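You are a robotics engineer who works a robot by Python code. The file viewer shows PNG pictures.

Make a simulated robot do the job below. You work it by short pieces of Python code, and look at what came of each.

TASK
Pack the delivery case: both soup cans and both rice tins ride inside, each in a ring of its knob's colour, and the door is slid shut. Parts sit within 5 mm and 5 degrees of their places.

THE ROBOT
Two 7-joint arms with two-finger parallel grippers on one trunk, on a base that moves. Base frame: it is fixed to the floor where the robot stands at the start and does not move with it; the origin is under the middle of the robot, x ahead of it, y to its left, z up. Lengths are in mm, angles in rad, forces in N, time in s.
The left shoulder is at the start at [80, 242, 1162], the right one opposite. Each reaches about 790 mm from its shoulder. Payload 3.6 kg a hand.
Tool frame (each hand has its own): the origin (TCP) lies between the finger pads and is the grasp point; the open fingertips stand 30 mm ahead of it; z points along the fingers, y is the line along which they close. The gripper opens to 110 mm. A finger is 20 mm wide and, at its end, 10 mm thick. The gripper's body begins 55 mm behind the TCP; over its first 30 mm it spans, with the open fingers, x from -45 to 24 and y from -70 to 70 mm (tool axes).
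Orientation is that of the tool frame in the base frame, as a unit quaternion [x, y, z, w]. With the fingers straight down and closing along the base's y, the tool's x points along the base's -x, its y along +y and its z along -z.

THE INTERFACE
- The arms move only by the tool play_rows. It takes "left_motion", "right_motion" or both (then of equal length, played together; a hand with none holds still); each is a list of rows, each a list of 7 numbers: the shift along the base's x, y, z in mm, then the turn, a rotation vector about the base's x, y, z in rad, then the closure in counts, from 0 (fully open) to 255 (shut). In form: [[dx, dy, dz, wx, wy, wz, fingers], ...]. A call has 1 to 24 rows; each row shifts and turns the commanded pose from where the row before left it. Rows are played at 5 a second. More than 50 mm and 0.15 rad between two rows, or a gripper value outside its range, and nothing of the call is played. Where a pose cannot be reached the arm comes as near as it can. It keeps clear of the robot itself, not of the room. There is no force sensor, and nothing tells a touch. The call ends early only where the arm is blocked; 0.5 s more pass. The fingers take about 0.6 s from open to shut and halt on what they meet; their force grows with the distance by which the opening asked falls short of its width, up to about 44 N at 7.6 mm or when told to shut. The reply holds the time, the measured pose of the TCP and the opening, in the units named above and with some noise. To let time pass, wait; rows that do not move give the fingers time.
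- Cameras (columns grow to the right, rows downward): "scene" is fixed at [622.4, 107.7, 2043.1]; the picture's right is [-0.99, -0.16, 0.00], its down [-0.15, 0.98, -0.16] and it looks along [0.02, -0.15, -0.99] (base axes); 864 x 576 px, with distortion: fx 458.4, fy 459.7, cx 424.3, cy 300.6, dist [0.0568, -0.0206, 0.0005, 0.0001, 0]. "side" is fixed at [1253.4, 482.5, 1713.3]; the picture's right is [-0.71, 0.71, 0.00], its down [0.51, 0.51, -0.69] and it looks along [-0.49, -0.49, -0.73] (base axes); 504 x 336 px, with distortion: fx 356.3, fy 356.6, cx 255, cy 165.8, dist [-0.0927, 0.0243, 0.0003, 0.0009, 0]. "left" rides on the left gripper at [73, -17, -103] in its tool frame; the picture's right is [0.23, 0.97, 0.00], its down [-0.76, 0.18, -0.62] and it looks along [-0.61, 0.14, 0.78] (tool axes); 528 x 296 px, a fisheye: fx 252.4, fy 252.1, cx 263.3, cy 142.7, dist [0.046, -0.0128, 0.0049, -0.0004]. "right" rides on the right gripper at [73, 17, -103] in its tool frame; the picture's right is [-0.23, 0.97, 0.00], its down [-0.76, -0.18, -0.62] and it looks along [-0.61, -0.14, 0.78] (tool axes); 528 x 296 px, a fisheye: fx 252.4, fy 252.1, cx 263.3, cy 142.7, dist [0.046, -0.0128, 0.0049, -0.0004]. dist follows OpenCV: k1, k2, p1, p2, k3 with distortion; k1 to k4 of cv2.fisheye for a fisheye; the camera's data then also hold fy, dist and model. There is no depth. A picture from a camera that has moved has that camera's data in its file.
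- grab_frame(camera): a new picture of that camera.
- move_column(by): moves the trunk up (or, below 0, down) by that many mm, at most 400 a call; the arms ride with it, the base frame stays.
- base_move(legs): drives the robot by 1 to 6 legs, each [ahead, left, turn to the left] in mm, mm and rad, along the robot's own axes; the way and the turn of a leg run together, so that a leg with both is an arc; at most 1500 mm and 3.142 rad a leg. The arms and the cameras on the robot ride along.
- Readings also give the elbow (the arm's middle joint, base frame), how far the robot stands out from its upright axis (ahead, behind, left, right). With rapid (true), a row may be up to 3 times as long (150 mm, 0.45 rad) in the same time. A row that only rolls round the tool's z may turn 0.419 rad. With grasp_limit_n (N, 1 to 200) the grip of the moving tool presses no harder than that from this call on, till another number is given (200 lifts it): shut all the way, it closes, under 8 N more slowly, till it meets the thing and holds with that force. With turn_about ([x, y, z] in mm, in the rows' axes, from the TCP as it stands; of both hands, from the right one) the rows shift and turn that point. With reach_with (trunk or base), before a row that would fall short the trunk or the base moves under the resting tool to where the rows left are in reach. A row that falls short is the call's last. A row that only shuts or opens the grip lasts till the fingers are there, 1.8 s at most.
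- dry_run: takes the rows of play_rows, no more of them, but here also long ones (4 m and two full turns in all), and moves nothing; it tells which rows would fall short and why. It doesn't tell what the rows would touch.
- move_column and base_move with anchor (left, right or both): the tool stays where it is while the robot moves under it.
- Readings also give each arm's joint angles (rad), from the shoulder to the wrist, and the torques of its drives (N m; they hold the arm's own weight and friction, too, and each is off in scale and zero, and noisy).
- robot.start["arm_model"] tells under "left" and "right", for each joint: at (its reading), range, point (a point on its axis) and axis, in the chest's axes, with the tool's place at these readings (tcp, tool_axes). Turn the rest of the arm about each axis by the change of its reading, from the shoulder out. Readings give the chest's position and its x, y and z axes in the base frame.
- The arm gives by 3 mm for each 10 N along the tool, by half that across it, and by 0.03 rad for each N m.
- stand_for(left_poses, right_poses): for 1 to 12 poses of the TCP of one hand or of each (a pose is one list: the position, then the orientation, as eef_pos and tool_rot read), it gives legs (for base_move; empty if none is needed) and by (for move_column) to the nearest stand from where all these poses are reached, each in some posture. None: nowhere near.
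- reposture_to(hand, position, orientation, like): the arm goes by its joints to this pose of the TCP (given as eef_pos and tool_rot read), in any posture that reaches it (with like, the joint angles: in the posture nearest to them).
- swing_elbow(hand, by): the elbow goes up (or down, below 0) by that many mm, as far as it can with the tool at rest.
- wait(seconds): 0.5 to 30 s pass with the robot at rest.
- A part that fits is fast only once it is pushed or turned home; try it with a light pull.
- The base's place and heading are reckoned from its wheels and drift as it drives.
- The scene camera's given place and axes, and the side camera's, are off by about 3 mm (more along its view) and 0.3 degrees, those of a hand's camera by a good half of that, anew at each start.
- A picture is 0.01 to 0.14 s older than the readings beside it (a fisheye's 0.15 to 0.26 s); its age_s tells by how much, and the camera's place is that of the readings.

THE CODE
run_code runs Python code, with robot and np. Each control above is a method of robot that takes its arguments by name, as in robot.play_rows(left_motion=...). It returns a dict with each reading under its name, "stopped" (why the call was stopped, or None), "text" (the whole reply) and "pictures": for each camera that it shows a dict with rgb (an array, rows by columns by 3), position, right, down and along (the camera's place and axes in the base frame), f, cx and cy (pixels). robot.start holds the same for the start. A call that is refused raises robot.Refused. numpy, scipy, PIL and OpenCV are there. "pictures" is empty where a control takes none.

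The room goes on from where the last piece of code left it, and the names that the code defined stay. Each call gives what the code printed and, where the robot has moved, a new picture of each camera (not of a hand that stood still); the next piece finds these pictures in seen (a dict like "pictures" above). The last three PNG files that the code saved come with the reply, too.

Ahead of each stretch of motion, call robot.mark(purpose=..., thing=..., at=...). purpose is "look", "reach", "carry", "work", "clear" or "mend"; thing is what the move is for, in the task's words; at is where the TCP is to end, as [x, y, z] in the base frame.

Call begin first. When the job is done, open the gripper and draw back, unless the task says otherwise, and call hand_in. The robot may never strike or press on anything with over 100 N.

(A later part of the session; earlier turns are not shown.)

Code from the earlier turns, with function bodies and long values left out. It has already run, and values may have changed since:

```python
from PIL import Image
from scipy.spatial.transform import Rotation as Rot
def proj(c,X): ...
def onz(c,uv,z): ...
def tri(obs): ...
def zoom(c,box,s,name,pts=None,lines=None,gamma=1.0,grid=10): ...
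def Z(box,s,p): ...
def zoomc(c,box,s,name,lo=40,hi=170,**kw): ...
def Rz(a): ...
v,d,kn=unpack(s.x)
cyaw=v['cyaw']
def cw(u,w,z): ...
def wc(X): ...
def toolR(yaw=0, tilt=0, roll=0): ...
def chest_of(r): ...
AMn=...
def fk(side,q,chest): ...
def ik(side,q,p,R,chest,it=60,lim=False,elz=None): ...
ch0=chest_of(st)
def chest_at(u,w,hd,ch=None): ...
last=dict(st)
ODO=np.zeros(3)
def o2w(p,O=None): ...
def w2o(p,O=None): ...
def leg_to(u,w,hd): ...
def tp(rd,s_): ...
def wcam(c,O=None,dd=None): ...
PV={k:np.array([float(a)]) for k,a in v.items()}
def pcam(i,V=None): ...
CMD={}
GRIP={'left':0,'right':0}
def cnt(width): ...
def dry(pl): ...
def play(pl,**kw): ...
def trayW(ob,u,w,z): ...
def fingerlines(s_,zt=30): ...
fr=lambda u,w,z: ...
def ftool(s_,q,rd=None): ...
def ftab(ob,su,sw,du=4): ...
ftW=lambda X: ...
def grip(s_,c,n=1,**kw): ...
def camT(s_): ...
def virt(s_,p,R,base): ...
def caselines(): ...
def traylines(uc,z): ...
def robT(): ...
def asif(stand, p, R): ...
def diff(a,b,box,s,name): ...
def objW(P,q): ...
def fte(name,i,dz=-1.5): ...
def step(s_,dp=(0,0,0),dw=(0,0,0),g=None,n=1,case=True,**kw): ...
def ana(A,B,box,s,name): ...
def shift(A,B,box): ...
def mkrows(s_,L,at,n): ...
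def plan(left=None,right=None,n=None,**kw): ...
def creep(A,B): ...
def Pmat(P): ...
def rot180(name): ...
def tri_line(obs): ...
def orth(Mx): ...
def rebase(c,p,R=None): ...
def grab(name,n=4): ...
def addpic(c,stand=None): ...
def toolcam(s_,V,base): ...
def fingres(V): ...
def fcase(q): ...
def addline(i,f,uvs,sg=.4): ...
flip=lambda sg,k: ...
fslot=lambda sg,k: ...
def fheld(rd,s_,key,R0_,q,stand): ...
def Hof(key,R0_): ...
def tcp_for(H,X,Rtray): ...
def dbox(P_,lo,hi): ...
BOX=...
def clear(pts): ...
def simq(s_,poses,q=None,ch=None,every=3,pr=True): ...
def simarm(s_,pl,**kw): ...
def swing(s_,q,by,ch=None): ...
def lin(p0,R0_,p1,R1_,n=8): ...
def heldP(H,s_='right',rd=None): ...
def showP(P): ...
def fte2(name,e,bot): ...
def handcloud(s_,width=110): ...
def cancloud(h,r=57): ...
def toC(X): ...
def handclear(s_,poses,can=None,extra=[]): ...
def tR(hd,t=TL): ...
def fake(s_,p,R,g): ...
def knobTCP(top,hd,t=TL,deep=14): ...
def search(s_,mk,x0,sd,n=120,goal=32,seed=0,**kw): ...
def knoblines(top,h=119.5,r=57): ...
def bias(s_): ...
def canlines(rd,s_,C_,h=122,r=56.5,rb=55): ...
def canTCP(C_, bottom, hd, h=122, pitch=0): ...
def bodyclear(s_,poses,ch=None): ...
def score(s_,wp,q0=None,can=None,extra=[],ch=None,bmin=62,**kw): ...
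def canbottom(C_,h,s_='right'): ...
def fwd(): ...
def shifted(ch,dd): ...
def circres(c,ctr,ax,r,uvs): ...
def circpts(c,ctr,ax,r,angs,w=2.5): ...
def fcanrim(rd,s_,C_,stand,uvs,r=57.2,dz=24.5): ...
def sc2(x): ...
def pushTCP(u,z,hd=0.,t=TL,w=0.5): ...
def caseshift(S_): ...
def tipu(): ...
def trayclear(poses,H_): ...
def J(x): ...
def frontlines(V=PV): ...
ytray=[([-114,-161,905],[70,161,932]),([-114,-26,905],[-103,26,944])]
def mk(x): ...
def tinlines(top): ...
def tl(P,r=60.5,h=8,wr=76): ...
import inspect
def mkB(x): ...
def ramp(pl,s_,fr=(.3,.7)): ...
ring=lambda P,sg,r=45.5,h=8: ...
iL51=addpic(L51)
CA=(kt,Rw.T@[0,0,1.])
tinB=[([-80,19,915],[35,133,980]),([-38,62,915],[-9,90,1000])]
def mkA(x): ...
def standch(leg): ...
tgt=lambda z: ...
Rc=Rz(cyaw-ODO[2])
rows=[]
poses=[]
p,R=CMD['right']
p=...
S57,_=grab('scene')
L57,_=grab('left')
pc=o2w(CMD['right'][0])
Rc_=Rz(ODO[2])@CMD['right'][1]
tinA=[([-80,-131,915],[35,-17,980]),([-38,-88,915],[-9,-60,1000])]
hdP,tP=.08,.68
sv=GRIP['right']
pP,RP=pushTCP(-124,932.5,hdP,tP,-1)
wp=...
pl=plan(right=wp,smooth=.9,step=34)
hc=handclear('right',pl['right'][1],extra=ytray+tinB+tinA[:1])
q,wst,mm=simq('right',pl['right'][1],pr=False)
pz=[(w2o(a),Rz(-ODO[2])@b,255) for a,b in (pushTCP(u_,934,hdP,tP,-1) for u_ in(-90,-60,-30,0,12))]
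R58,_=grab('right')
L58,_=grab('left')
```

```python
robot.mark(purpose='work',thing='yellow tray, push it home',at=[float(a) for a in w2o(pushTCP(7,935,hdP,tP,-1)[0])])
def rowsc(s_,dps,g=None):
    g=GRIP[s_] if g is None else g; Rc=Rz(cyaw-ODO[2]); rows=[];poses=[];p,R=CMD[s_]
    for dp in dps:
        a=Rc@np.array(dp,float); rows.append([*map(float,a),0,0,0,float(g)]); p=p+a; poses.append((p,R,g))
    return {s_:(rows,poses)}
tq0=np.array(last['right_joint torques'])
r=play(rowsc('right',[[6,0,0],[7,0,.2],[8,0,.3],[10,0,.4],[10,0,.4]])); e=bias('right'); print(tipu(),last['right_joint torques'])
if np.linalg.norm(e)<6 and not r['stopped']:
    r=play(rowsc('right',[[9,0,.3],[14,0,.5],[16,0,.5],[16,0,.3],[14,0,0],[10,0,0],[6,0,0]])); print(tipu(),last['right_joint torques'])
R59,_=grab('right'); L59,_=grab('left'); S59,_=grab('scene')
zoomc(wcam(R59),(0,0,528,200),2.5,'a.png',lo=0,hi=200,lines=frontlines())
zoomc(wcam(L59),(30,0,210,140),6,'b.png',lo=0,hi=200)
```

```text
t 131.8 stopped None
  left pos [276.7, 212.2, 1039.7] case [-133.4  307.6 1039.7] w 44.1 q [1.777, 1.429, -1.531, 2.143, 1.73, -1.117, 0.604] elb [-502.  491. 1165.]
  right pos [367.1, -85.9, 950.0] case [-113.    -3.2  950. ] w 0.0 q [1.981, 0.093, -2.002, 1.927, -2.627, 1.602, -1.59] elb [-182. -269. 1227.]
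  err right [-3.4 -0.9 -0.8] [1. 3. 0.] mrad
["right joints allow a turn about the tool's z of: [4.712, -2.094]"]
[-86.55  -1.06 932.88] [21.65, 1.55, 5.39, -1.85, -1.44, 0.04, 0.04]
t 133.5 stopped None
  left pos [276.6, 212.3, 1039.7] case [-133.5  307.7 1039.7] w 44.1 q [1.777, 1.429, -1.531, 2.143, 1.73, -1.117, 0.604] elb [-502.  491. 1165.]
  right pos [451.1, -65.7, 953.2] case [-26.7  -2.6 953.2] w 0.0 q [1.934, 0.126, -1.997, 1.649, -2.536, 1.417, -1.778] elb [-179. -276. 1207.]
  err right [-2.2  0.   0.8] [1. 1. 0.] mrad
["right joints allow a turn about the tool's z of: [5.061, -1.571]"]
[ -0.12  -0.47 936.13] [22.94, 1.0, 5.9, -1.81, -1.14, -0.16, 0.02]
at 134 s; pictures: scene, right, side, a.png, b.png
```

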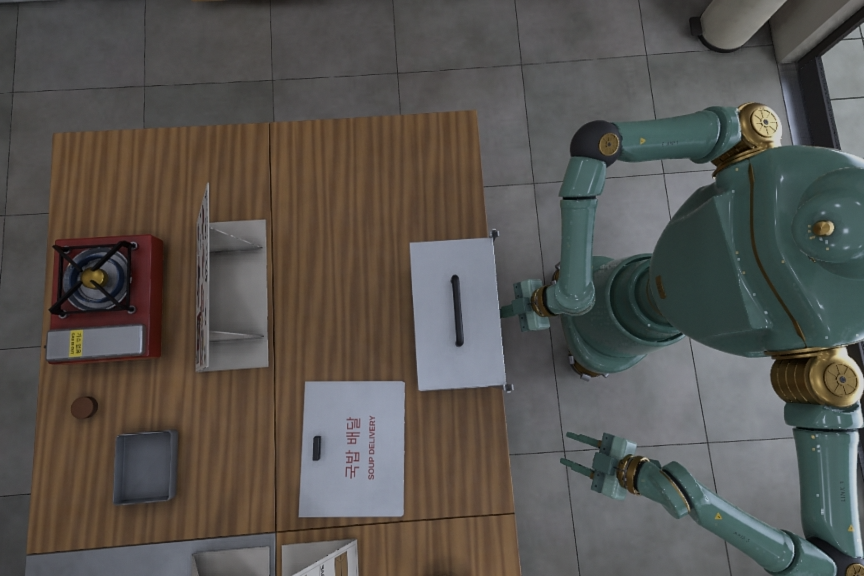

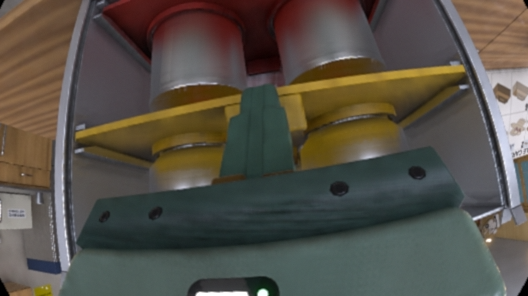

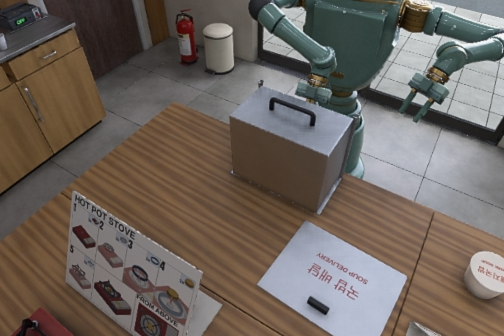

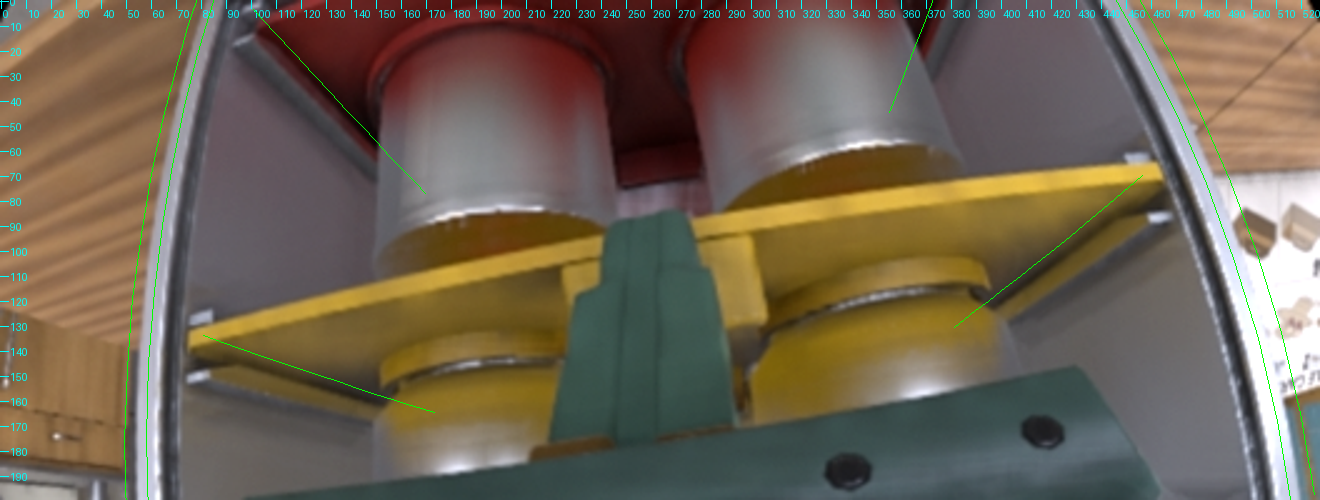

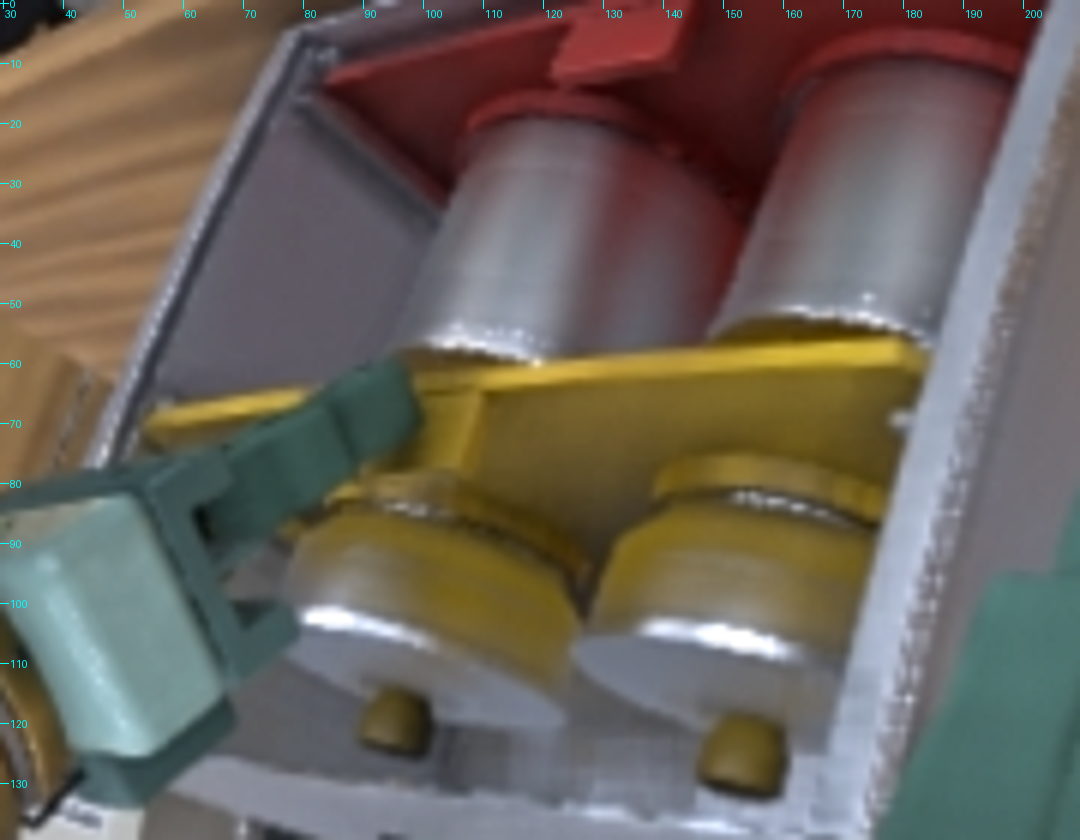

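```python
r=play(rowsc('right',[[4,0,0],[3.5,0,0],[2.5,0,0]])); print(tipu(),last['right_joint torques'])
R60,_=grab('right'); L60,_=grab('left'); S60,_=grab('scene')
zoomc(wcam(R60),(0,0,528,200),2.5,'a.png',lo=0,hi=200)
zoomc(wcam(L60),(30,0,210,140),6,'b.png',lo=0,hi=200)
print(caseshift(S60), shift(L59,L60,(140,62,175,112)))
```

```text
t 134.5 stopped None
  left pos [275.7, 213.6, 1038.0] case [-134.   309.2 1038. ] w 44.1 q [1.777, 1.429, -1.531, 2.143, 1.73, -1.117, 0.604] elb [-504.  491. 1166.]
  right pos [458.4, -63.4, 953.1] case [-19.   -2.  953.1] w 0.0 q [1.929, 0.124, -1.991, 1.614, -2.519, 1.398, -1.806] elb [-178. -280. 1210.]
  err right [-4.6  0.   0.7] [-0.  5.  2.] mrad
["right joints allow a turn about the tool's z of: [5.061, -1.571]"]
[  7.44   0.16 935.93] [25.04, 1.55, 5.77, -3.98, -2.41, -0.24, -0.03]
[array([-0.4, -0.2,  0. ]), array([-0.7, -0.4, -0.2]), array([-0.7, -0.2, -0.1])] [2.52 2.79 0.84]
at 135 s; pictures: scene, right, side, a.png, b.png
```

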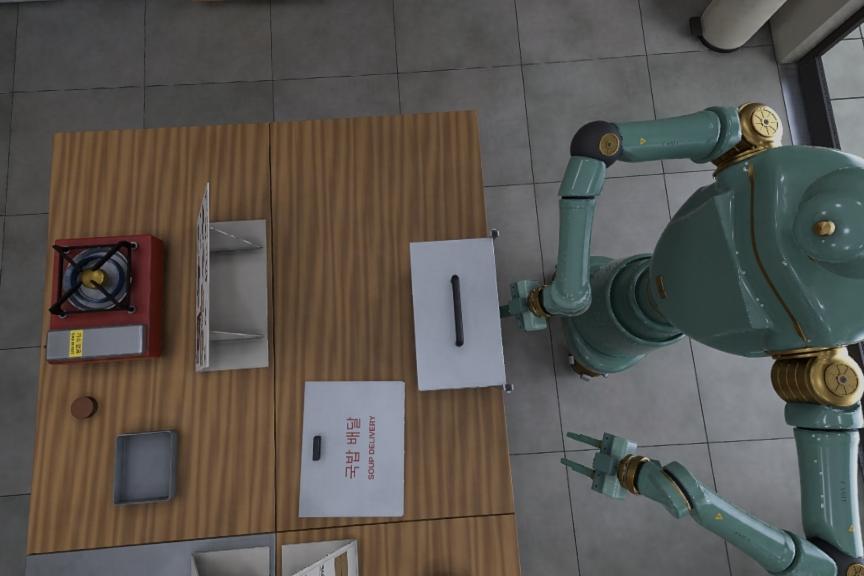

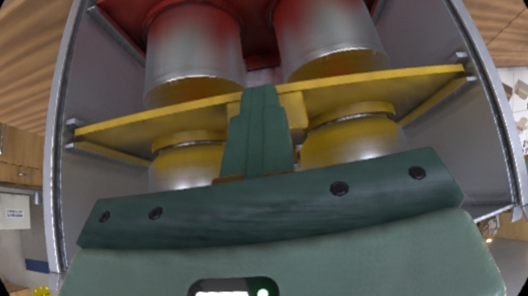

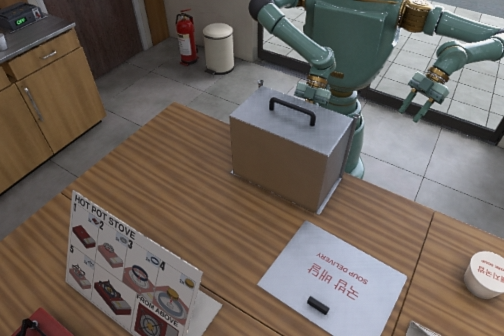

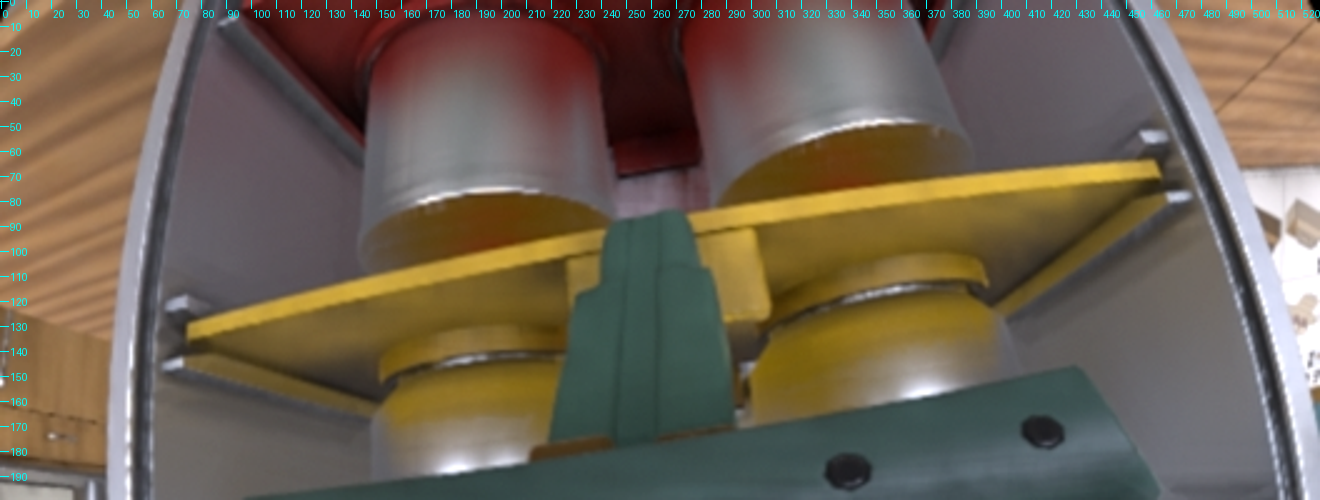

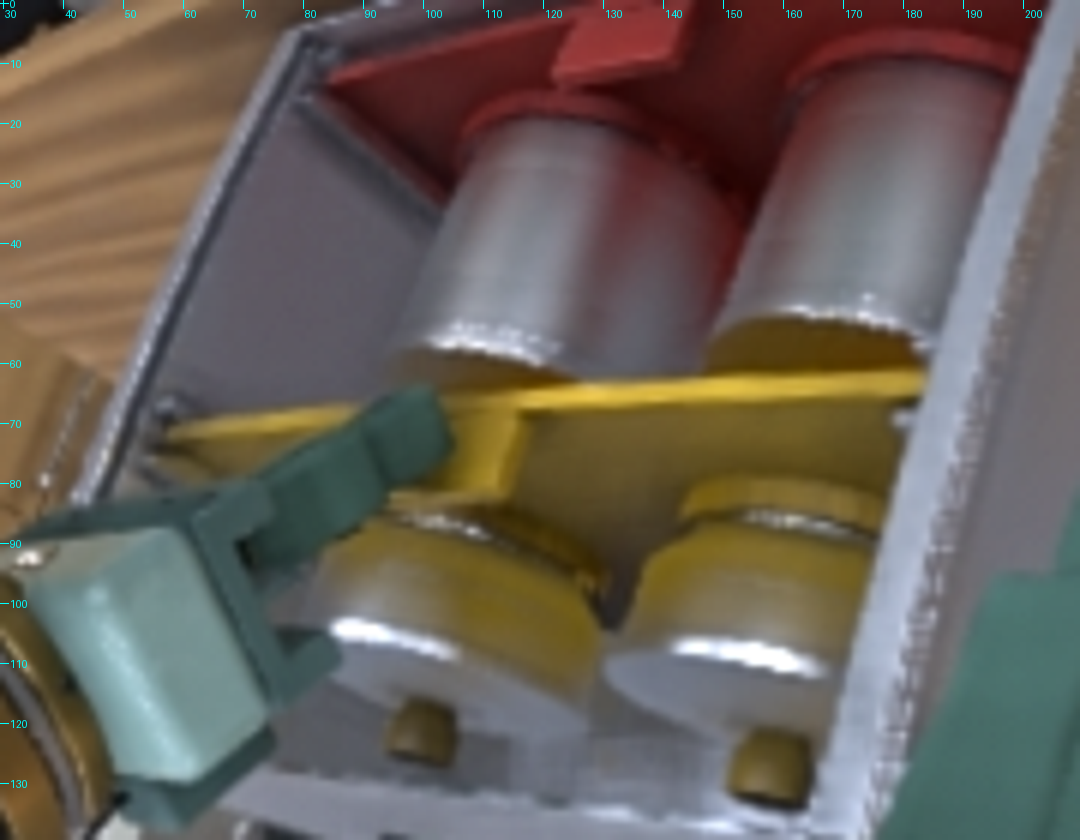

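```python
cR=wcam(R58)
zoomc(cR,(0,0,200,110),6,'a.png',lo=0,hi=160)
for px in [(100,1),(125,24),(133,2),(141,17),(20,5),(8,75)]:
    print(px,[wc(onz(cR,px,z)).round() for z in(0,30,300,700)])
cSS=wcam(S60)
for px in [(783,65),(800,145),(830,300),(858,400),(775,30),(477,110),(513,514),(520,575),(270,123),(275,533),(57,133)]:
    print(px,wc(onz(cSS,px,0)).round(),wc(onz(cSS,px,760)).round())
print(np.linalg.norm(np.array(AMn['left']['tcp'])-np.array(AMn['left']['pts'][5])) if 'pts' in AMn['left'] else AMn['left'].keys())
print(last['stands out'],last['chest position'],last['robot x, y, heading'])
names_=[k for k,a in globals().items() if isinstance(a,dict) and a.get('name') in('left','right') and 'rgb' in a]; print(names_)
```

```text
(100, 1) [array([ 430., -718.,    0.]), array([ 409., -696.,   30.]), array([ 216., -497.,  300.]), array([ -70., -203.,  700.])]
(125, 24) [array([ 643., -699.,    0.]), array([ 615., -678.,   30.]), array([ 364., -484.,  300.]), array([  -9., -197.,  700.])]
(133, 2) [array([ 517., -575.,   -0.]), array([ 493., -557.,   30.]), array([ 276., -398.,  300.]), array([ -45., -162.,  700.])]
(141, 17) [array([ 634., -592.,    0.]), array([ 607., -574.,   30.]), array([ 358., -410.,  300.]), array([ -11., -167.,  700.])]
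(20, 5) [array([  209., -1095.,     0.]), array([  194., -1062.,    30.]), array([  62., -759.,  300.]), array([-134., -311.,  700.])]
(8, 75) [array([  599., -1765.,     0.]), array([  572., -1711.,    30.]), array([  333., -1225.,   300.]), array([ -21., -504.,  700.])]
(783, 65) [-1620. -1209.     0.] [-950. -710.  760.]
(800, 145) [-1628.  -805.     0.] [-955. -456.  760.]
(830, 300) [-1623.   -81.     0.] [-952.   -2.  760.]
(858, 400) [-1650.   348.     0.] [-969.  267.  760.]
(775, 30) [-1614. -1393.     0.] [-946. -825.  760.]
(477, 110) [ -160. -1092.     0.] [ -34. -636.  760.]
(513, 514) [-159.  723.    0.] [-34. 502. 760.]
(520, 575) [-164.  951.    0.] [-37. 645. 760.]
(270, 123) [  824. -1084.     0.] [ 583. -631.  760.]
(275, 533) [823. 729.   0.] [582. 506. 760.]
(57, 133) [ 1793. -1080.     0.] [1191. -629.  760.]
dict_keys(['p', 'a', 'at', 'rng', 'tcp', 'T'])
[605.0, 316.0, 613.0, 318.0] [-28.9, -238.7, 1164.1] [-85.8, -258.9, 0.341]
['R1', 'L1', 'cR', 'cL', 'c0', 'c', 'R2', 'L2', 'R3', 'R4', 'R4w', 'R5', 'L5', 'A', 'B', 'R6', 'R7', 'R8', 'R9', 'R10', 'L10', 'R11', 'L11', 'L12', 'R12', 'L13', 'R13', 'L14', 'R15', 'L15', 'cR_', 'R16', 'R17', 'R18', 'R19', 'L19', 'L20', 'L21', 'R21', 'L22', 'R23', 'L23', 'R24', 'R25', 'R26', 'L26', 'R27', 'L27', 'L28', 'L29', 'R29', 'R30', 'L30', 'R32', 'L32', 'R33', 'L33', 'L34', 'R35', 'L35', 'R36', 'R37', 'R38', 'L38', 'R39', 'L39', 'L40', 'R41', 'L41', 'L42', 'R42', 'L43', 'L44', 'L45', 'L46', 'L48', 'L49', 'L50', 'R51', 'L51', 'R52', 'R53', 'R54', 'L54', 'R55', 'L55', 'L56', 'L57', 'R57', 'R58', 'L58', 'R59', 'L59', 'R60', 'L60']
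at 135 s; pictures: a.png
```

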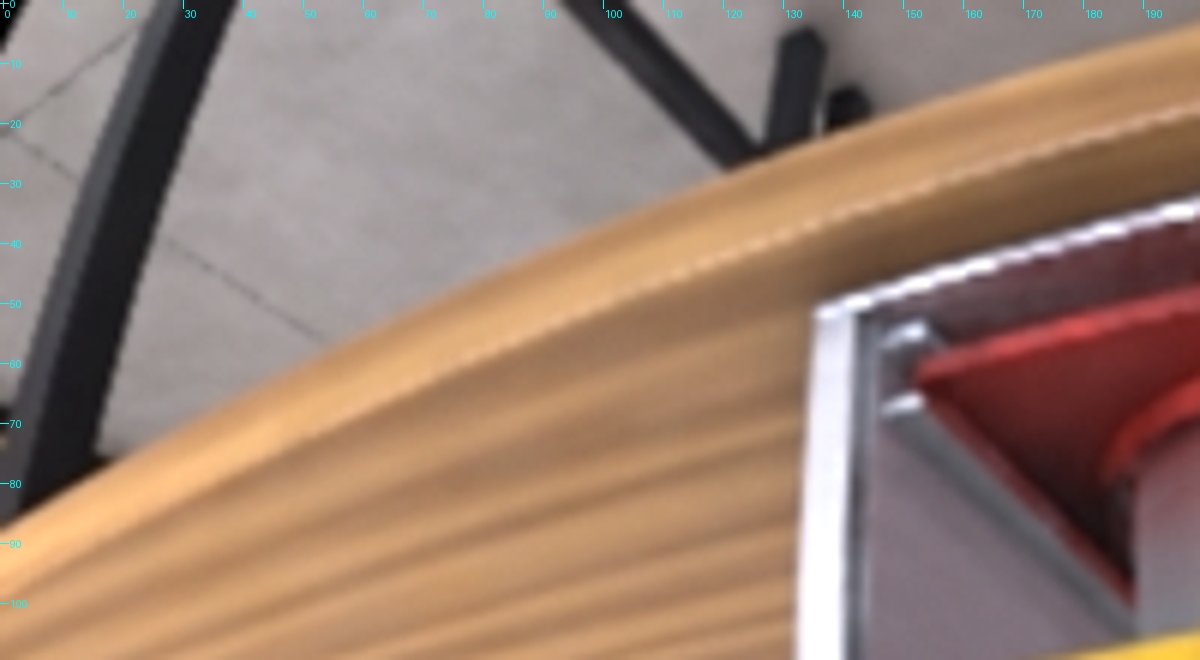

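```python
def doorP0(): return np.array([v['dx'],v['dy'],763.,0,0,v['dyaw']])
def boxlines(P,lo,hi):
    x0,y0,z0=lo;x1,y1,z1=hi
    L=[objW(P,[[x0,y0,z],[x1,y0,z],[x1,y1,z],[x0,y1,z],[x0,y0,z]]) for z in(z0,z1)]
    L+=[objW(P,[[x,y,z0],[x,y,z1]]) for x in(x0,x1) for y in(y0,y1)]
    return L
HX,HT,HL,HH=94.3,15,60,21
def doorlines(P,hx=None): 
    hx=HX if hx is None else hx
    return [objW(P,[[-135.6,-171.7,0],[135.6,-171.7,0],[135.6,171.7,0],[-135.6,171.7,0],[-135.6,-171.7,0]])]+boxlines(P,[hx-HT/2,-HL/2,0],[hx+HT/2,HL/2,HH])
P=doorP0()
S61,_=grab('scene',8); D61,_=grab('side',8)
def pair(c,box,s,name,lines,**kw):
    zoomc(c,box,s,'t1.png',**kw); zoomc(c,box,s,'t2.png',lines=lines,**kw); a,b=Image.open('t1.png'),Image.open('t2.png')
    if a.width>a.height: im=Image.new('RGB',(a.width,a.height*2)); im.paste(a,(0,0)); im.paste(b,(0,a.height))
    else: im=Image.new('RGB',(a.width*2,a.height)); im.paste(a,(0,0)); im.paste(b,(a.width,0))
    im.save(name); import os; os.remove('t1.png'); os.remove('t2.png')
pair(pcam(iL51),(255,45,315,85),14,'a.png',doorlines(P),lo=0,hi=150)
pair(wcam(S61),(298,425,338,470),16,'b.png',doorlines(P),lo=0,hi=170)
pair(wcam(D61),(295,288,345,322),16,'c.png',doorlines(P),lo=0,hi=200)
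```

```text
at 135 s; pictures: a.png, b.png, c.png
```

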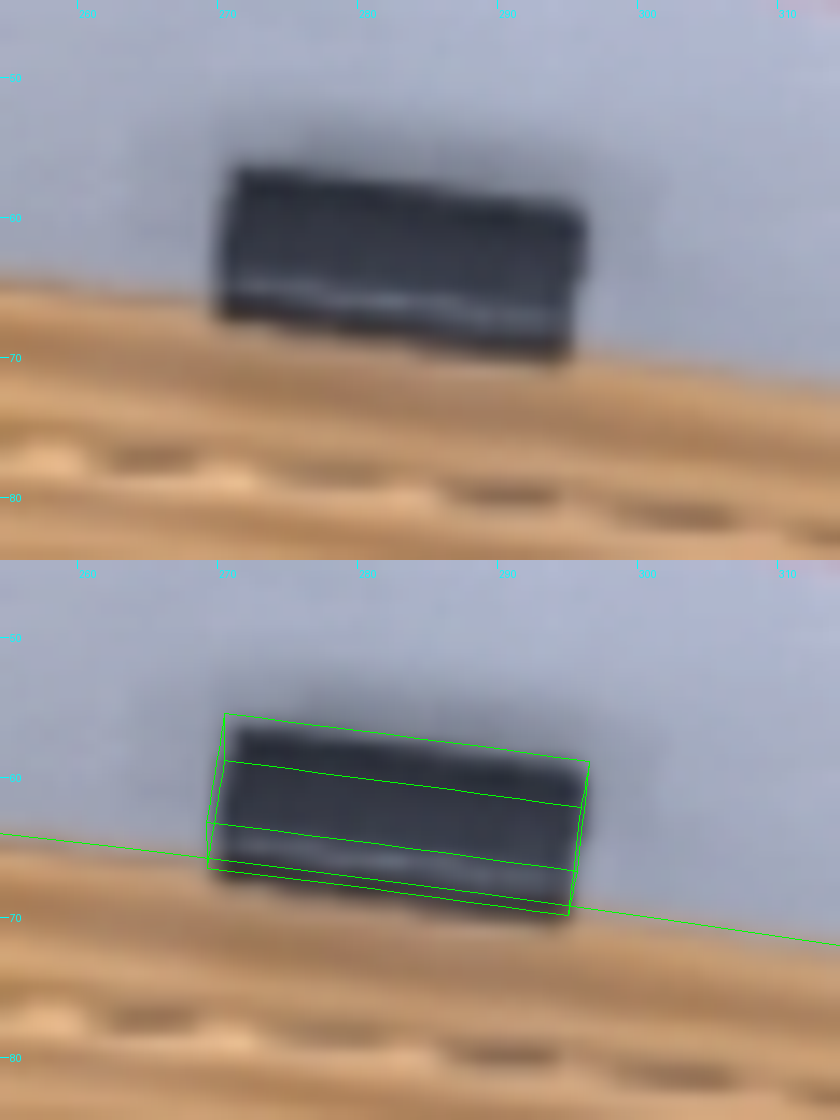

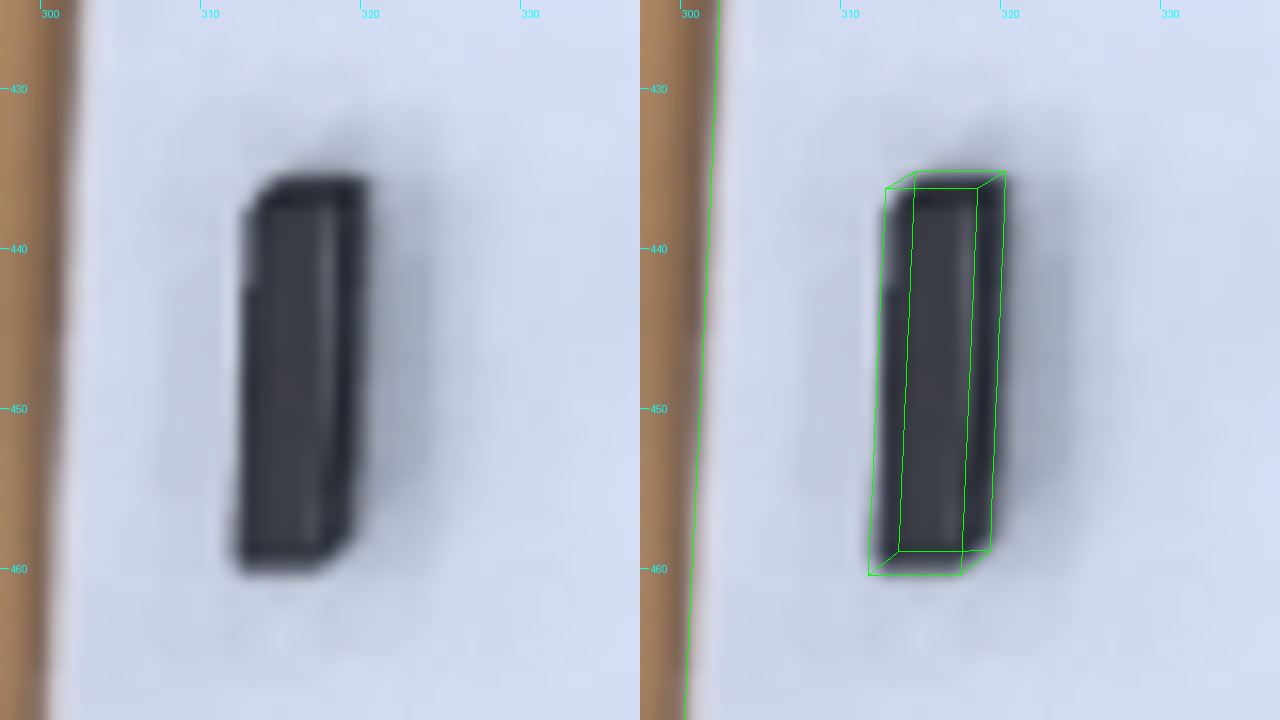

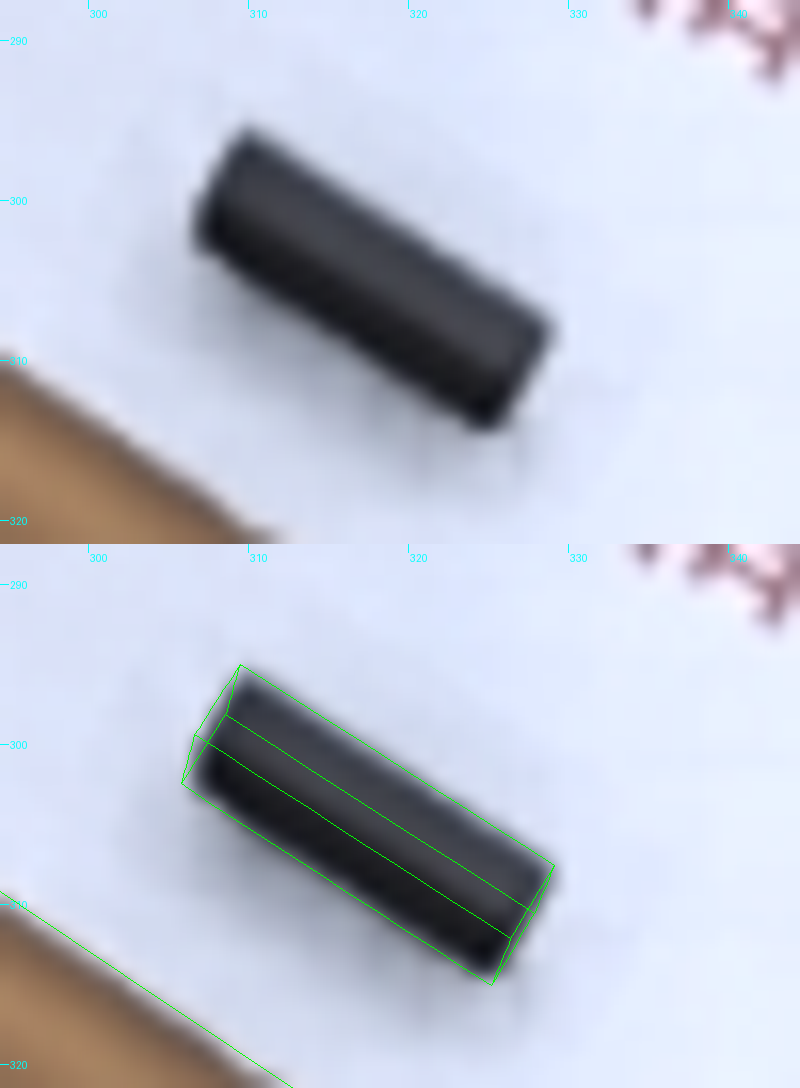

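```python
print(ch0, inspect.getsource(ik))
q=np.array(last['left_joint angles']); o=fk('left',q,chest_of(last)); print([np.shape(a) for a in o]); 
_,_,pts=ik('left',q,*tp(last,'left'),chest_of(last)); print(np.linalg.norm(pts[5]-tp(last,'left')[0]),np.linalg.norm(pts[3]-pts[1]),np.linalg.norm(pts[5]-pts[3]),AMn['left']['rng'].T)
def chO(u,w,hd):
    c,R=chest_at(u,w,hd); return w2o(c),Rz(-ODO[2])@R
b,h=robT(); print(wc(b),h-cyaw,chO(*wc(b)[:2],h-cyaw),chest_of(last))
```

```text
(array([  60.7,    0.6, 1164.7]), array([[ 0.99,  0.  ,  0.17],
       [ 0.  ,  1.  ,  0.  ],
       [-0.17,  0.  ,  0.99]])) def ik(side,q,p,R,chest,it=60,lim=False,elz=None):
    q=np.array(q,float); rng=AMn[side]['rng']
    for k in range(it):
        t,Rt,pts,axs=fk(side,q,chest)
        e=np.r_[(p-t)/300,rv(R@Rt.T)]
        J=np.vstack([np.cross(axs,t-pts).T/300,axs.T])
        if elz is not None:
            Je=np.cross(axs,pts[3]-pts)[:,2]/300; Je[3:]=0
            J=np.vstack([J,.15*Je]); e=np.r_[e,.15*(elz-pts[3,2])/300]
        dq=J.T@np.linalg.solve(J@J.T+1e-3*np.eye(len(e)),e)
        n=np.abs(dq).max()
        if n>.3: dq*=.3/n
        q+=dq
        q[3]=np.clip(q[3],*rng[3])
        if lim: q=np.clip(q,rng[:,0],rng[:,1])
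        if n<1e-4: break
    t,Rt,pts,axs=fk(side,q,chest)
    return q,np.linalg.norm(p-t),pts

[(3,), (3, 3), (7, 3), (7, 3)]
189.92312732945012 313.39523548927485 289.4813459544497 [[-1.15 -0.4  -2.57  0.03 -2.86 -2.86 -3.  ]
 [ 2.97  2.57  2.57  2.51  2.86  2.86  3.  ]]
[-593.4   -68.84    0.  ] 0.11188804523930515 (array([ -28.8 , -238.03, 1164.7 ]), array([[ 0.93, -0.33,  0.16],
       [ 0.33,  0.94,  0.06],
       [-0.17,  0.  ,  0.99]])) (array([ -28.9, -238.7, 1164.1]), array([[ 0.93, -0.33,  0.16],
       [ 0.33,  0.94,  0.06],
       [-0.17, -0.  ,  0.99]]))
at 135 s; pictures: none, as the robot has not moved
```

```python
Ry=lambda a:Rot.from_rotvec([0,a,0]).as_matrix()
def Hrel(sg):
    z=np.array([0,0,-1.]); x=np.array([0,sg,0.]); return np.c_[x,np.cross(z,x),z]
TD=np.array([HX,0,32.5])
def dpose(ctr,Rd,sg): return ctr+Rd@TD,Rd@Hrel(sg)
Rd0=Rz(v['dyaw']); C0=np.array([v['dx'],v['dy'],763.]); E0=C0+Rd0@[-135.6,0,-2.5]
def tilt(a,dE=(0,0,0),yaw=0):
    Rd=Rz(yaw)@Rd0@Ry(-a); return E0+Rz(cyaw)@np.array(dE,float)+Rd@[135.6,0,2.5],Rd
def upright(u,w,zb,yaw=0):
    Rd=Rz(cyaw+yaw)@Ry(-np.pi/2); return cw(u,w,zb+135.6),Rd
O=lambda pr:(w2o(pr[0]),Rz(-ODO[2])@pr[1])
def run(s_,q,poses,ch):
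    rng=AMn[s_]['rng']; Q=[];cl=999;em=0;wd=[]
    for x in poses:
        q,e,pts=ik(s_,q,x[0],x[1],ch,lim=True,it=25); Q.append(q); cl=min(cl,clear(pts).min()); em=max(em,e); wd.append(np.linalg.norm(pts[5]-pts[1]))
    Q=np.array(Q); m=np.minimum(Q-rng[:,0],rng[:,1]-Q).min(0)
    return q,f'mm {m.min():.2f}(j{m.argmin()+1}) cl {cl:.0f} e {em:.0f} wd {min(wd):.0f}-{max(wd):.0f} dq {np.abs(np.diff(Q,axis=0)).max():.2f} q {np.round(q,2)} elb {wc(o2w(pts[3])).round()}'
def chain(ps,n=6):
    out=[]
    for a,b in zip(ps[:-1],ps[1:]): out+=lin(a[0],a[1],b[0],b[1],n)
    return out
def ride(pr,ch1,ch2):
    Rr=ch2[1]@ch1[1].T; return ch2[0]+Rr@(pr[0]-ch1[0]),Rr@pr[1]
qL0=np.array(last['left_joint angles']); chN=chest_of(last)
for st in[(-300,180,-.74),(-290,130,-.55),(-310,250,-1.0)]:
  for sg in(1,-1):
    ch=chO(*st); p0_=ride(CMD['left'],chN,ch); print(st,sg,'hand rides to',wc(o2w(p0_[0])).round())
    g=O(dpose(C0,Rd0,sg)); pre=(g[0]+[0,0,70],g[1])
    q,t=run('left',qL0,chain([p0_,pre],20)+chain([pre,g],3),ch); print('   reach',t)
    ps=[O(dpose(*tilt(a),sg)) for a in(0,.2,.4,.6)]+[O(dpose(*tilt(1.0,(60,0,100)),sg)),O(dpose(*tilt(np.pi/2,(170,0,330)),sg))]
    q,t=run('left',q,chain(ps,4),ch); print('   tilt ',t)
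```

```text
(-300, 180, -0.74) 1 hand rides to [ 287.   83. 1040.]
   reach mm 0.40(j4) cl 121 e 0 wd 346-573 dq 0.09 q [ 1.39  1.1  -1.69  0.83  2.14 -1.35 -0.81] elb [ 216.  396. 1101.]
   tilt  mm 0.19(j4) cl 133 e 0 wd 293-558 dq 0.12 q [ 1.94  1.8  -1.1   2.27  1.05 -1.55 -0.09] elb [  96.  566. 1165.]
(-300, 180, -0.74) -1 hand rides to [ 287.   83. 1040.]
   reach mm 0.36(j4) cl 103 e 0 wd 336-573 dq 0.15 q [ 1.41  1.1  -1.73  0.83  2.16 -1.34  2.33] elb [ 217.  395. 1102.]
   tilt  mm 0.00(j7) cl 133 e 0 wd 293-558 dq 0.30 q [ 2.94  1.79 -1.96  2.27  1.07 -1.71  2.92] elb [ 128.  538. 1119.]
(-290, 130, -0.55) 1 hand rides to [ 305.  146. 1040.]
   reach mm 0.41(j4) cl 118 e 0 wd 348-590 dq 0.11 q [ 1.4   0.84 -1.63  0.61  2.11 -1.43 -0.91] elb [ 200.  364. 1084.]
   tilt  mm 0.26(j4) cl 125 e 0 wd 311-575 dq 0.15 q [ 2.02  1.64 -1.23  2.21  1.   -1.44 -0.12] elb [  72.  560. 1173.]
(-290, 130, -0.55) -1 hand rides to [ 305.  146. 1040.]
   reach mm 0.37(j4) cl 118 e 0 wd 339-590 dq 0.17 q [ 1.42  0.84 -1.69  0.61  2.15 -1.41  2.22] elb [ 201.  363. 1087.]
   tilt  mm 0.00(j7) cl 125 e 0 wd 311-575 dq 0.19 q [ 2.5   1.63 -1.69  2.21  1.01 -1.46  3.  ] elb [  76.  557. 1166.]
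(-310, 250, -1.0) 1 hand rides to [ 232.    6. 1040.]
   reach mm 0.38(j4) cl 107 e 0 wd 342-559 dq 0.09 q [ 1.39  1.38 -1.84  0.96  2.23 -1.22 -0.78] elb [ 233.  409. 1124.]
   tilt  mm 0.14(j4) cl 138 e 0 wd 279-544 dq 0.14 q [ 1.76  2.07 -0.93  2.32  1.08 -1.6  -0.01] elb [ 108.  576. 1176.]
(-310, 250, -1.0) -1 hand rides to [ 232.    6. 1040.]
   reach mm 0.32(j4) cl 80 e 0 wd 326-559 dq 0.16 q [ 1.38  1.38 -1.83  0.96  2.23 -1.22  2.36] elb [ 233.  409. 1124.]
   tilt  mm 0.00(j7) cl 138 e 0 wd 279-544 dq 0.33 q [ 2.79  1.93 -1.65  2.32  1.11 -1.93  2.88] elb [ 170.  510. 1089.]
at 135 s; pictures: none, as the robot has not moved
```

```python
zoom(pcam(iL51),(350,0,528,220),4,'a.png')
zoom(wcam(L60),(350,0,528,220),4,'b.png')
zoom(wcam(S61),(170,500,560,576),3.3,'c.png')
```

```text
at 135 s; pictures: a.png, b.png, c.png
```

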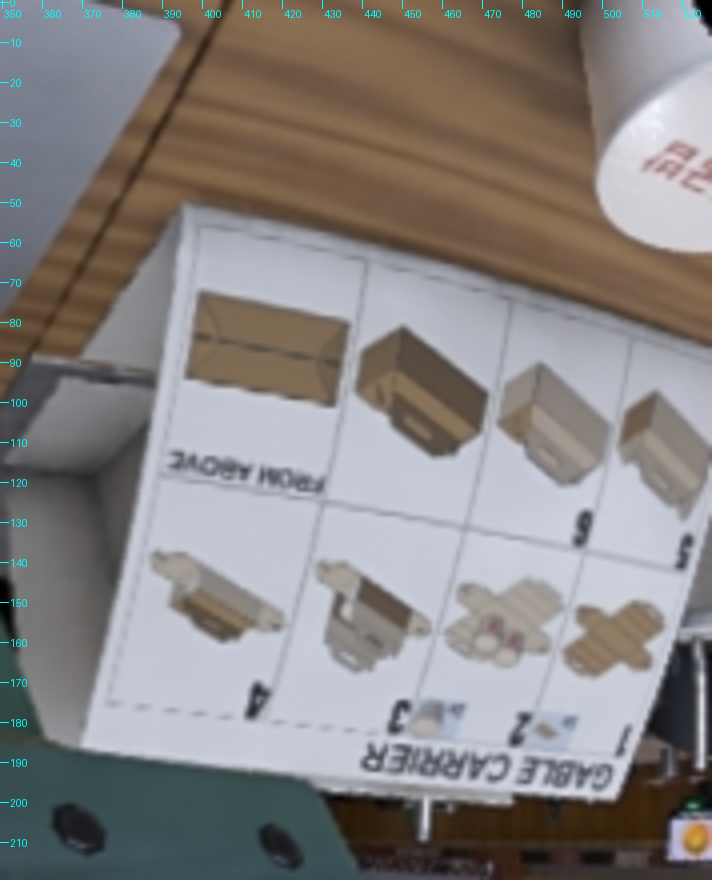

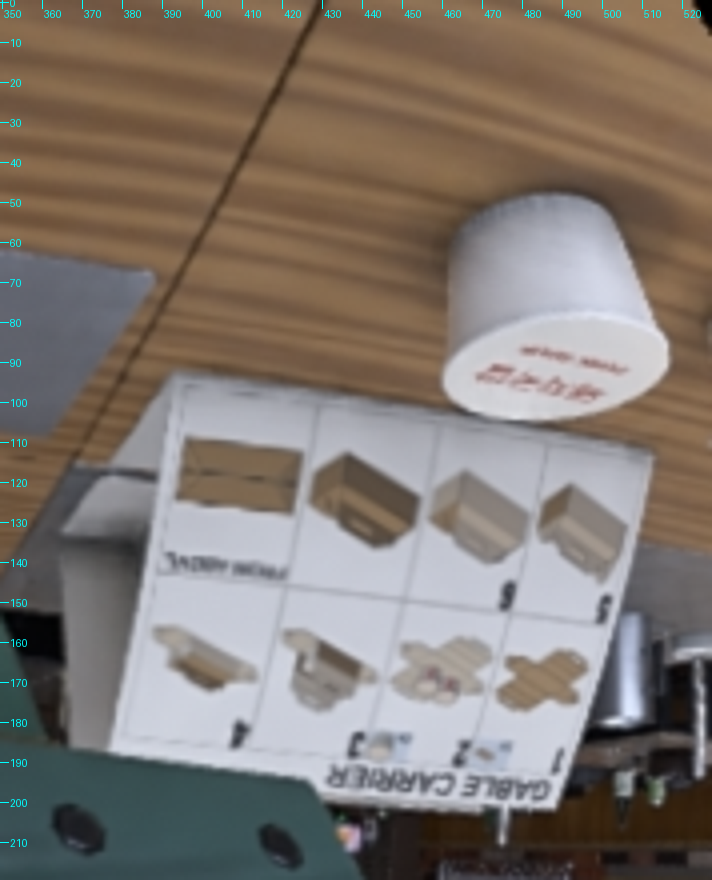

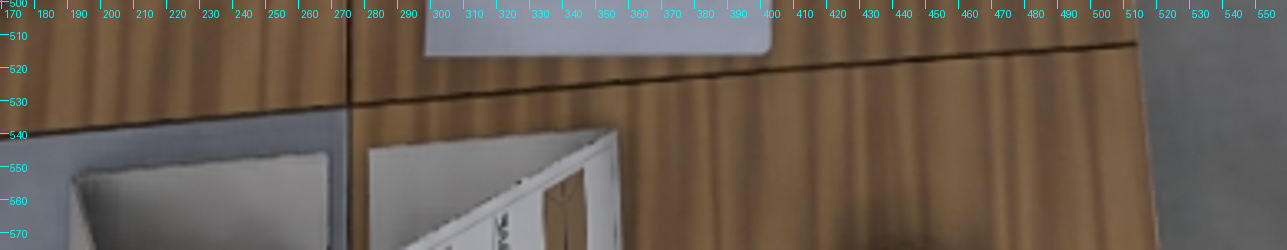

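```python
c1=pcam(iL51); c2=wcam(L60); B_=(350,0)
for nm,a,b in (('bottom right',(186,204),(173,374)),('top left',(614,800),(556,808)),('right edge, hidden top',(82,746),(108,752))):
    X,e=tri([(c1,Z(B_,4,a)),(c2,Z(B_,4,b))]); print(nm,wc(X).round(),e)
print('sign base',wc(onz(wcam(S61),Z((170,500),3.3,(617,128)),760)).round(),wc(onz(wcam(S61),Z((170,500),3.3,(370,149)),760)).round(),wc(onz(c2,Z(B_,4,(654,454)),760)).round())
X,e=tri([(wcam(D61),(487,266)),(c2,Z(B_,4,(556,366)))]); print('cup top',wc(X).round(),e)
```

```text
bottom right [382. 535. 758.] [array([-0.5, -0.3]), array([0.4, 0.3])]
top left [ 542.  971. 1022.] [array([-0. , -0.7]), array([-0. ,  0.5])]
right edge, hidden top [ 547.  542. 1012.] [array([ 0.1, -3.4]), array([-0.1,  2.5])]
sign base [374. 534. 760.] [565. 534. 760.] [375. 956. 760.]
cup top [151. 670. 833.] [array([ 1.4, -0.2]), array([-1.5, -0.9])]
at 135 s; pictures: none, as the robot has not moved
```

```python
SIGN=[([370,530,755],[470,970,900]),([430,530,755],[570,975,1030]),([85,600,755],[220,740,850]),([85,760,755],[260,950,850]),([-34,-640,700],[1200,1500,764])]
ST=(-300,168,-.68); leg=leg_to(*ST); print(leg)
chP=chO(*ST); chN=chest_of(last)
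gD=O(dpose(C0,Rd0,1)); preD=(gD[0]+Rz(cyaw-ODO[2])@[-25,0,95],gD[1])
pLtravel=ride(preD,chP,chN)
# right hand parking pose in the robot frame
bO=np.array([*last['robot x, y, heading'][:2],0]); hO=last['robot x, y, heading'][2]
pRpark=(bO+Rz(hO)@[375,-215,1040],toolR(hO+.45,.85))
print(wc(o2w(pLtravel[0])).round(),wc(o2w(pRpark[0])).round())
wl=[(o2w(pLtravel[0]),Rz(ODO[2])@pLtravel[1],cnt(50))]
pc=o2w(CMD['right'][0]); Rc_=Rz(ODO[2])@CMD['right'][1]
wr=[(pc+Rz(cyaw)@[-70,0,8],Rc_,255),(o2w(pRpark[0]),Rz(ODO[2])@pRpark[1],cnt(70))]
plT=plan(left=wl,right=wr,smooth=.9)
print(len(plT['left'][0]),dry(plT))
qLt,t=run('left',qL0,plT['left'][1],chN); print(t,handclear('left',plT['left'][1],extra=SIGN).min(),bodyclear('left',plT['left'][1]).min())
qRt,t=run('right',np.array(last['right_joint angles']),plT['right'][1],chN); print(t,handclear('right',plT['right'][1],extra=SIGN),bodyclear('right',plT['right'][1]).min())
def armclear(pts,boxes):
    S_,E_,W_=[wc(o2w(pts[i])) for i in(1,3,5)]
    return min(min(dbox(np.linspace(A,B,20),*b).min() for b in boxes)-r_ for A,B,r_ in((S_,E_,55),(E_,W_,50)))
def drivecheck(leg,holds,n=8,extra=SIGN):
    for f in np.linspace(0,1,n+1):
        ch,T,B1=standch([a*f for a in leg]); row=[f'{f:.2f} base {wc(o2w(B1))[:2].round()}']
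        for s_,(pr,q) in holds.items():
            x=T(*pr); pts=fk(s_,q,ch)[2]
            row.append(f'{s_[0]} {wc(o2w(x[0])).round()} hand {handclear(s_,[(x[0],x[1],100)],extra=extra).min():.0f} arm {armclear(pts,BOX+extra):.0f}')
        print(' | '.join(row))
drivecheck(leg,{'left':(pLtravel,qLt),'right':(pRpark,qRt)})
q,t=run('left',qLt,chain([preD,gD],4),chP); print(t)
```

```text
[221.00117838597626, 317.81364507659663, -0.7918880452393052]
[-165.  555.  890.] [-197. -241. 1040.]
10 10 rows: right hand would fall short: row 7, 8, 9, 10 (row 7: joint 4 at its end (1 is at the shoulder); short by 34.0 mm and 0.07 rad; the last pose is in reach with the trunk moved by 150.0 mm; with reach_with the robot looks for a place from which the rows are in reach)
mm 0.42(j4) cl 275 e 0 wd 352-537 dq 0.17 q [ 1.61  1.21 -1.67  1.14  2.1  -1.62 -0.55] elb [-436.  475. 1141.] 137.0 307.0
mm 0.00(j4) cl 122 e 116 wd 242-444 dq 0.28 q [ 2.58  1.52 -2.39  2.51 -2.56  1.18 -2.44] elb [-415. -605. 1172.] [[ 34.  66.  93. 101.  96.  98. 111. 130. 148. 158.]] 98.0
0.00 base [-593.  -69.] | l [-165.  555.  890.] hand 133 arm 292 | r [-197. -241. 1040.] hand 158 arm 277
0.12 base [-568.  -27.] | l [-80. 551. 890.] hand 96 arm 237 | r [-191. -238. 1040.] hand 155 arm 277
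0.25 base [-539.   11.] | l [  4. 538. 890.] hand 59 arm 202 | r [-184. -235. 1040.] hand 152 arm 275
0.38 base [-507.   47.] | l [ 86. 518. 890.] hand 56 arm 194 | r [-178. -234. 1040.] hand 147 arm 273
0.50 base [-470.   79.] | l [166. 489. 890.] hand 88 arm 205 | r [-171. -232. 1040.] hand 136 arm 271
0.62 base [-431.  107.] | l [242. 453. 890.] hand 86 arm 159 | r [-164. -232. 1040.] hand 126 arm 268
0.75 base [-390.  132.] | l [315. 409. 890.] hand 96 arm 125 | r [-157. -232. 1040.] hand 115 arm 264
0.88 base [-346.  152.] | l [383. 358. 890.] hand 89 arm 135 | r [-150. -233. 1040.] hand 104 arm 259
1.00 base [-300.  168.] | l [445. 301. 890.] hand 96 arm 129 | r [-144. -235. 1040.] hand 95 arm 255
mm 0.71(j4) cl 129 e 0 wd 544-580 dq 0.14 q [ 1.39  1.01 -1.66  0.74  2.13 -1.38 -0.84] elb [ 210.  386. 1093.]
at 135 s; pictures: scene, side
```

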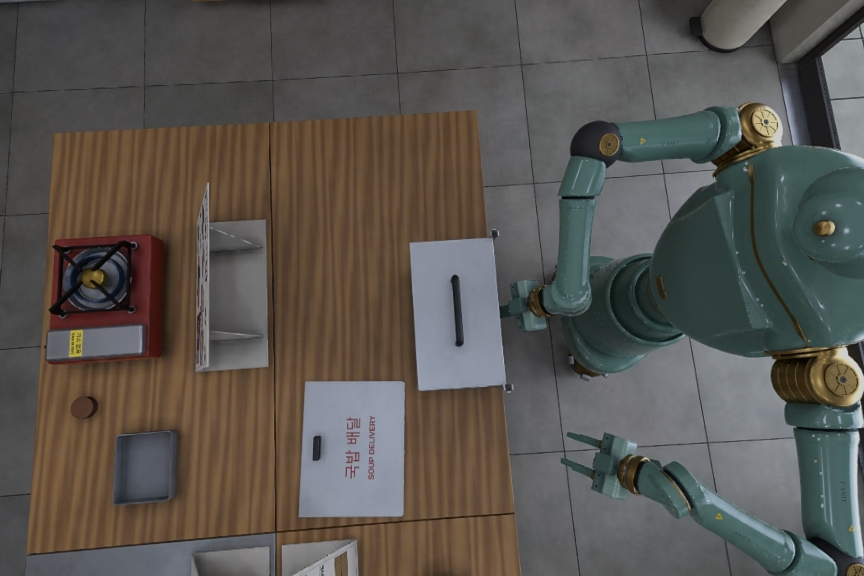

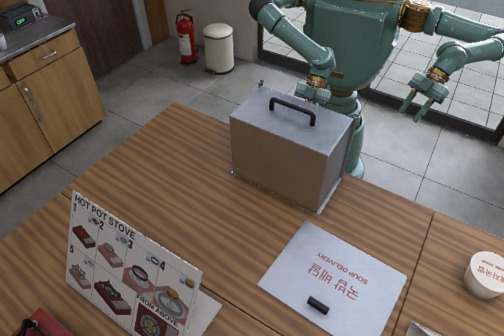

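```python
qR0=np.array(last['right_joint angles'])
for pk,hd,t in(((-95,-345,1060),.8,.8),((-110,-360,1050),.85,.75),((-100,-380,1040),.9,.8)):
    pRpark=O((cw(*pk),tR(hd,t)))
    wr=[(pc+Rz(cyaw)@[-80,-10,8],Rc_,255),(cw(-135,-190,1000),tR(.45,.72),130),(o2w(pRpark[0]),Rz(ODO[2])@pRpark[1],0)]
    plT=plan(left=wl,right=wr,smooth=.9)
    qRt,t_=run('right',qR0,plT['right'][1],chN); print(len(plT['left'][0]),t_,handclear('right',plT['right'][1],extra=SIGN),bodyclear('right',plT['right'][1]).min())
    c=dict(R60); rebase(c,*pRpark); c=wcam(c); print(proj(c,[cw(-2,-170,1040),cw(-2,-170,1100),cw(-2,-170,765),cw(-2,170,1040),cw(-2,170,765)]).round(), wc(c['position']).round())
drivecheck(leg,{'right':(pRpark,qRt)},4)
# door path
qg,t=run('left',qLt,chain([preD,gD],4),chP)
hov=O(dpose(*upright(-60,0,1110),1)); hovP=ride(hov,chN,chP); print('hover rides from',wc(o2w(hovP[0])).round())
ps=[O(dpose(*tilt(a),1)) for a in(0,.2,.4,.6)]+[O(dpose(*tilt(1.0,(60,0,100)),1)),O(dpose(*tilt(1.45,(130,-30,350),-.2),1)),hovP]
qh,t=run('left',qg,chain(ps,6),chP); print('tilt',t)
ps=[hov]+[O(dpose(*upright(-2,0,z),1)) for z in(1050,950,850,762)]
q,t=run('left',qh,chain(ps,4),chN); print('insert',t)
```

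```text
14 mm 0.00(j7) cl 112 e 0 wd 254-451 dq 0.40 q [ 2.77  1.58 -2.49  2.17 -1.7   1.02 -3.  ] elb [-426. -607. 1163.] [[ 24.  46.  69.  90.  98.  80.  75.  77.  87. 106. 116. 129. 140. 146.]] 132.0
[[366. 122.]
 [377. 173.]
 [312. -45.]
 [470. 116.]
 [429.   4.]] [-207. -394. 1085.]
14 mm 0.00(j7) cl 113 e 0 wd 252-451 dq 0.41 q [ 2.57  1.64 -2.27  2.17 -1.69  1.13 -3.  ] elb [-438. -609. 1150.] [[ 24.  47.  70.  90.  96.  79.  76.  79.  94. 116. 132. 150. 164. 170.]] 132.0
[[363. 139.]
 [373. 186.]
 [314. -24.]
 [462. 130.]
 [423.  22.]] [-220. -413. 1079.]
14 mm 0.00(j7) cl 113 e 0 wd 254-450 dq 0.42 q [ 2.59  1.67 -2.33  2.08 -1.58  1.1  -3.  ] elb [-445. -610. 1141.] [[ 24.  48.  71.  93.  93.  77.  76.  82.  99. 118. 136. 157. 173. 181.]] 134.0
[[374. 140.]
 [383. 186.]
 [323. -25.]
 [461. 129.]
 [424.  22.]] [-208. -437. 1065.]
0.00 base [-593.  -69.] | r [-100. -380. 1040.] hand 181 arm 322
0.25 base [-539.   11.] | r [-117. -391. 1040.] hand 192 arm 334
0.50 base [-470.   79.] | r [-135. -398. 1040.] hand 202 arm 343
0.75 base [-390.  132.] | r [-155. -402. 1040.] hand 212 arm 348
1.00 base [-300.  168.] | r [-175. -402. 1040.] hand 222 arm 350
hover rides from [ 102. -139. 1340.]
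tilt mm 0.14(j4) cl 128 e 0 wd 279-570 dq 0.25 q [ 2.09  0.32 -1.28  2.06  1.21 -2.14  0.56] elb [ 180.  185. 1275.]
insert mm 0.47(j4) cl 174 e 0 wd 364-401 dq 0.08 q [ 1.49  0.29 -1.87  1.88  0.27 -1.92  0.89] elb [-254.  275. 1079.]
at 135 s; pictures: none, as the robot has not moved
```

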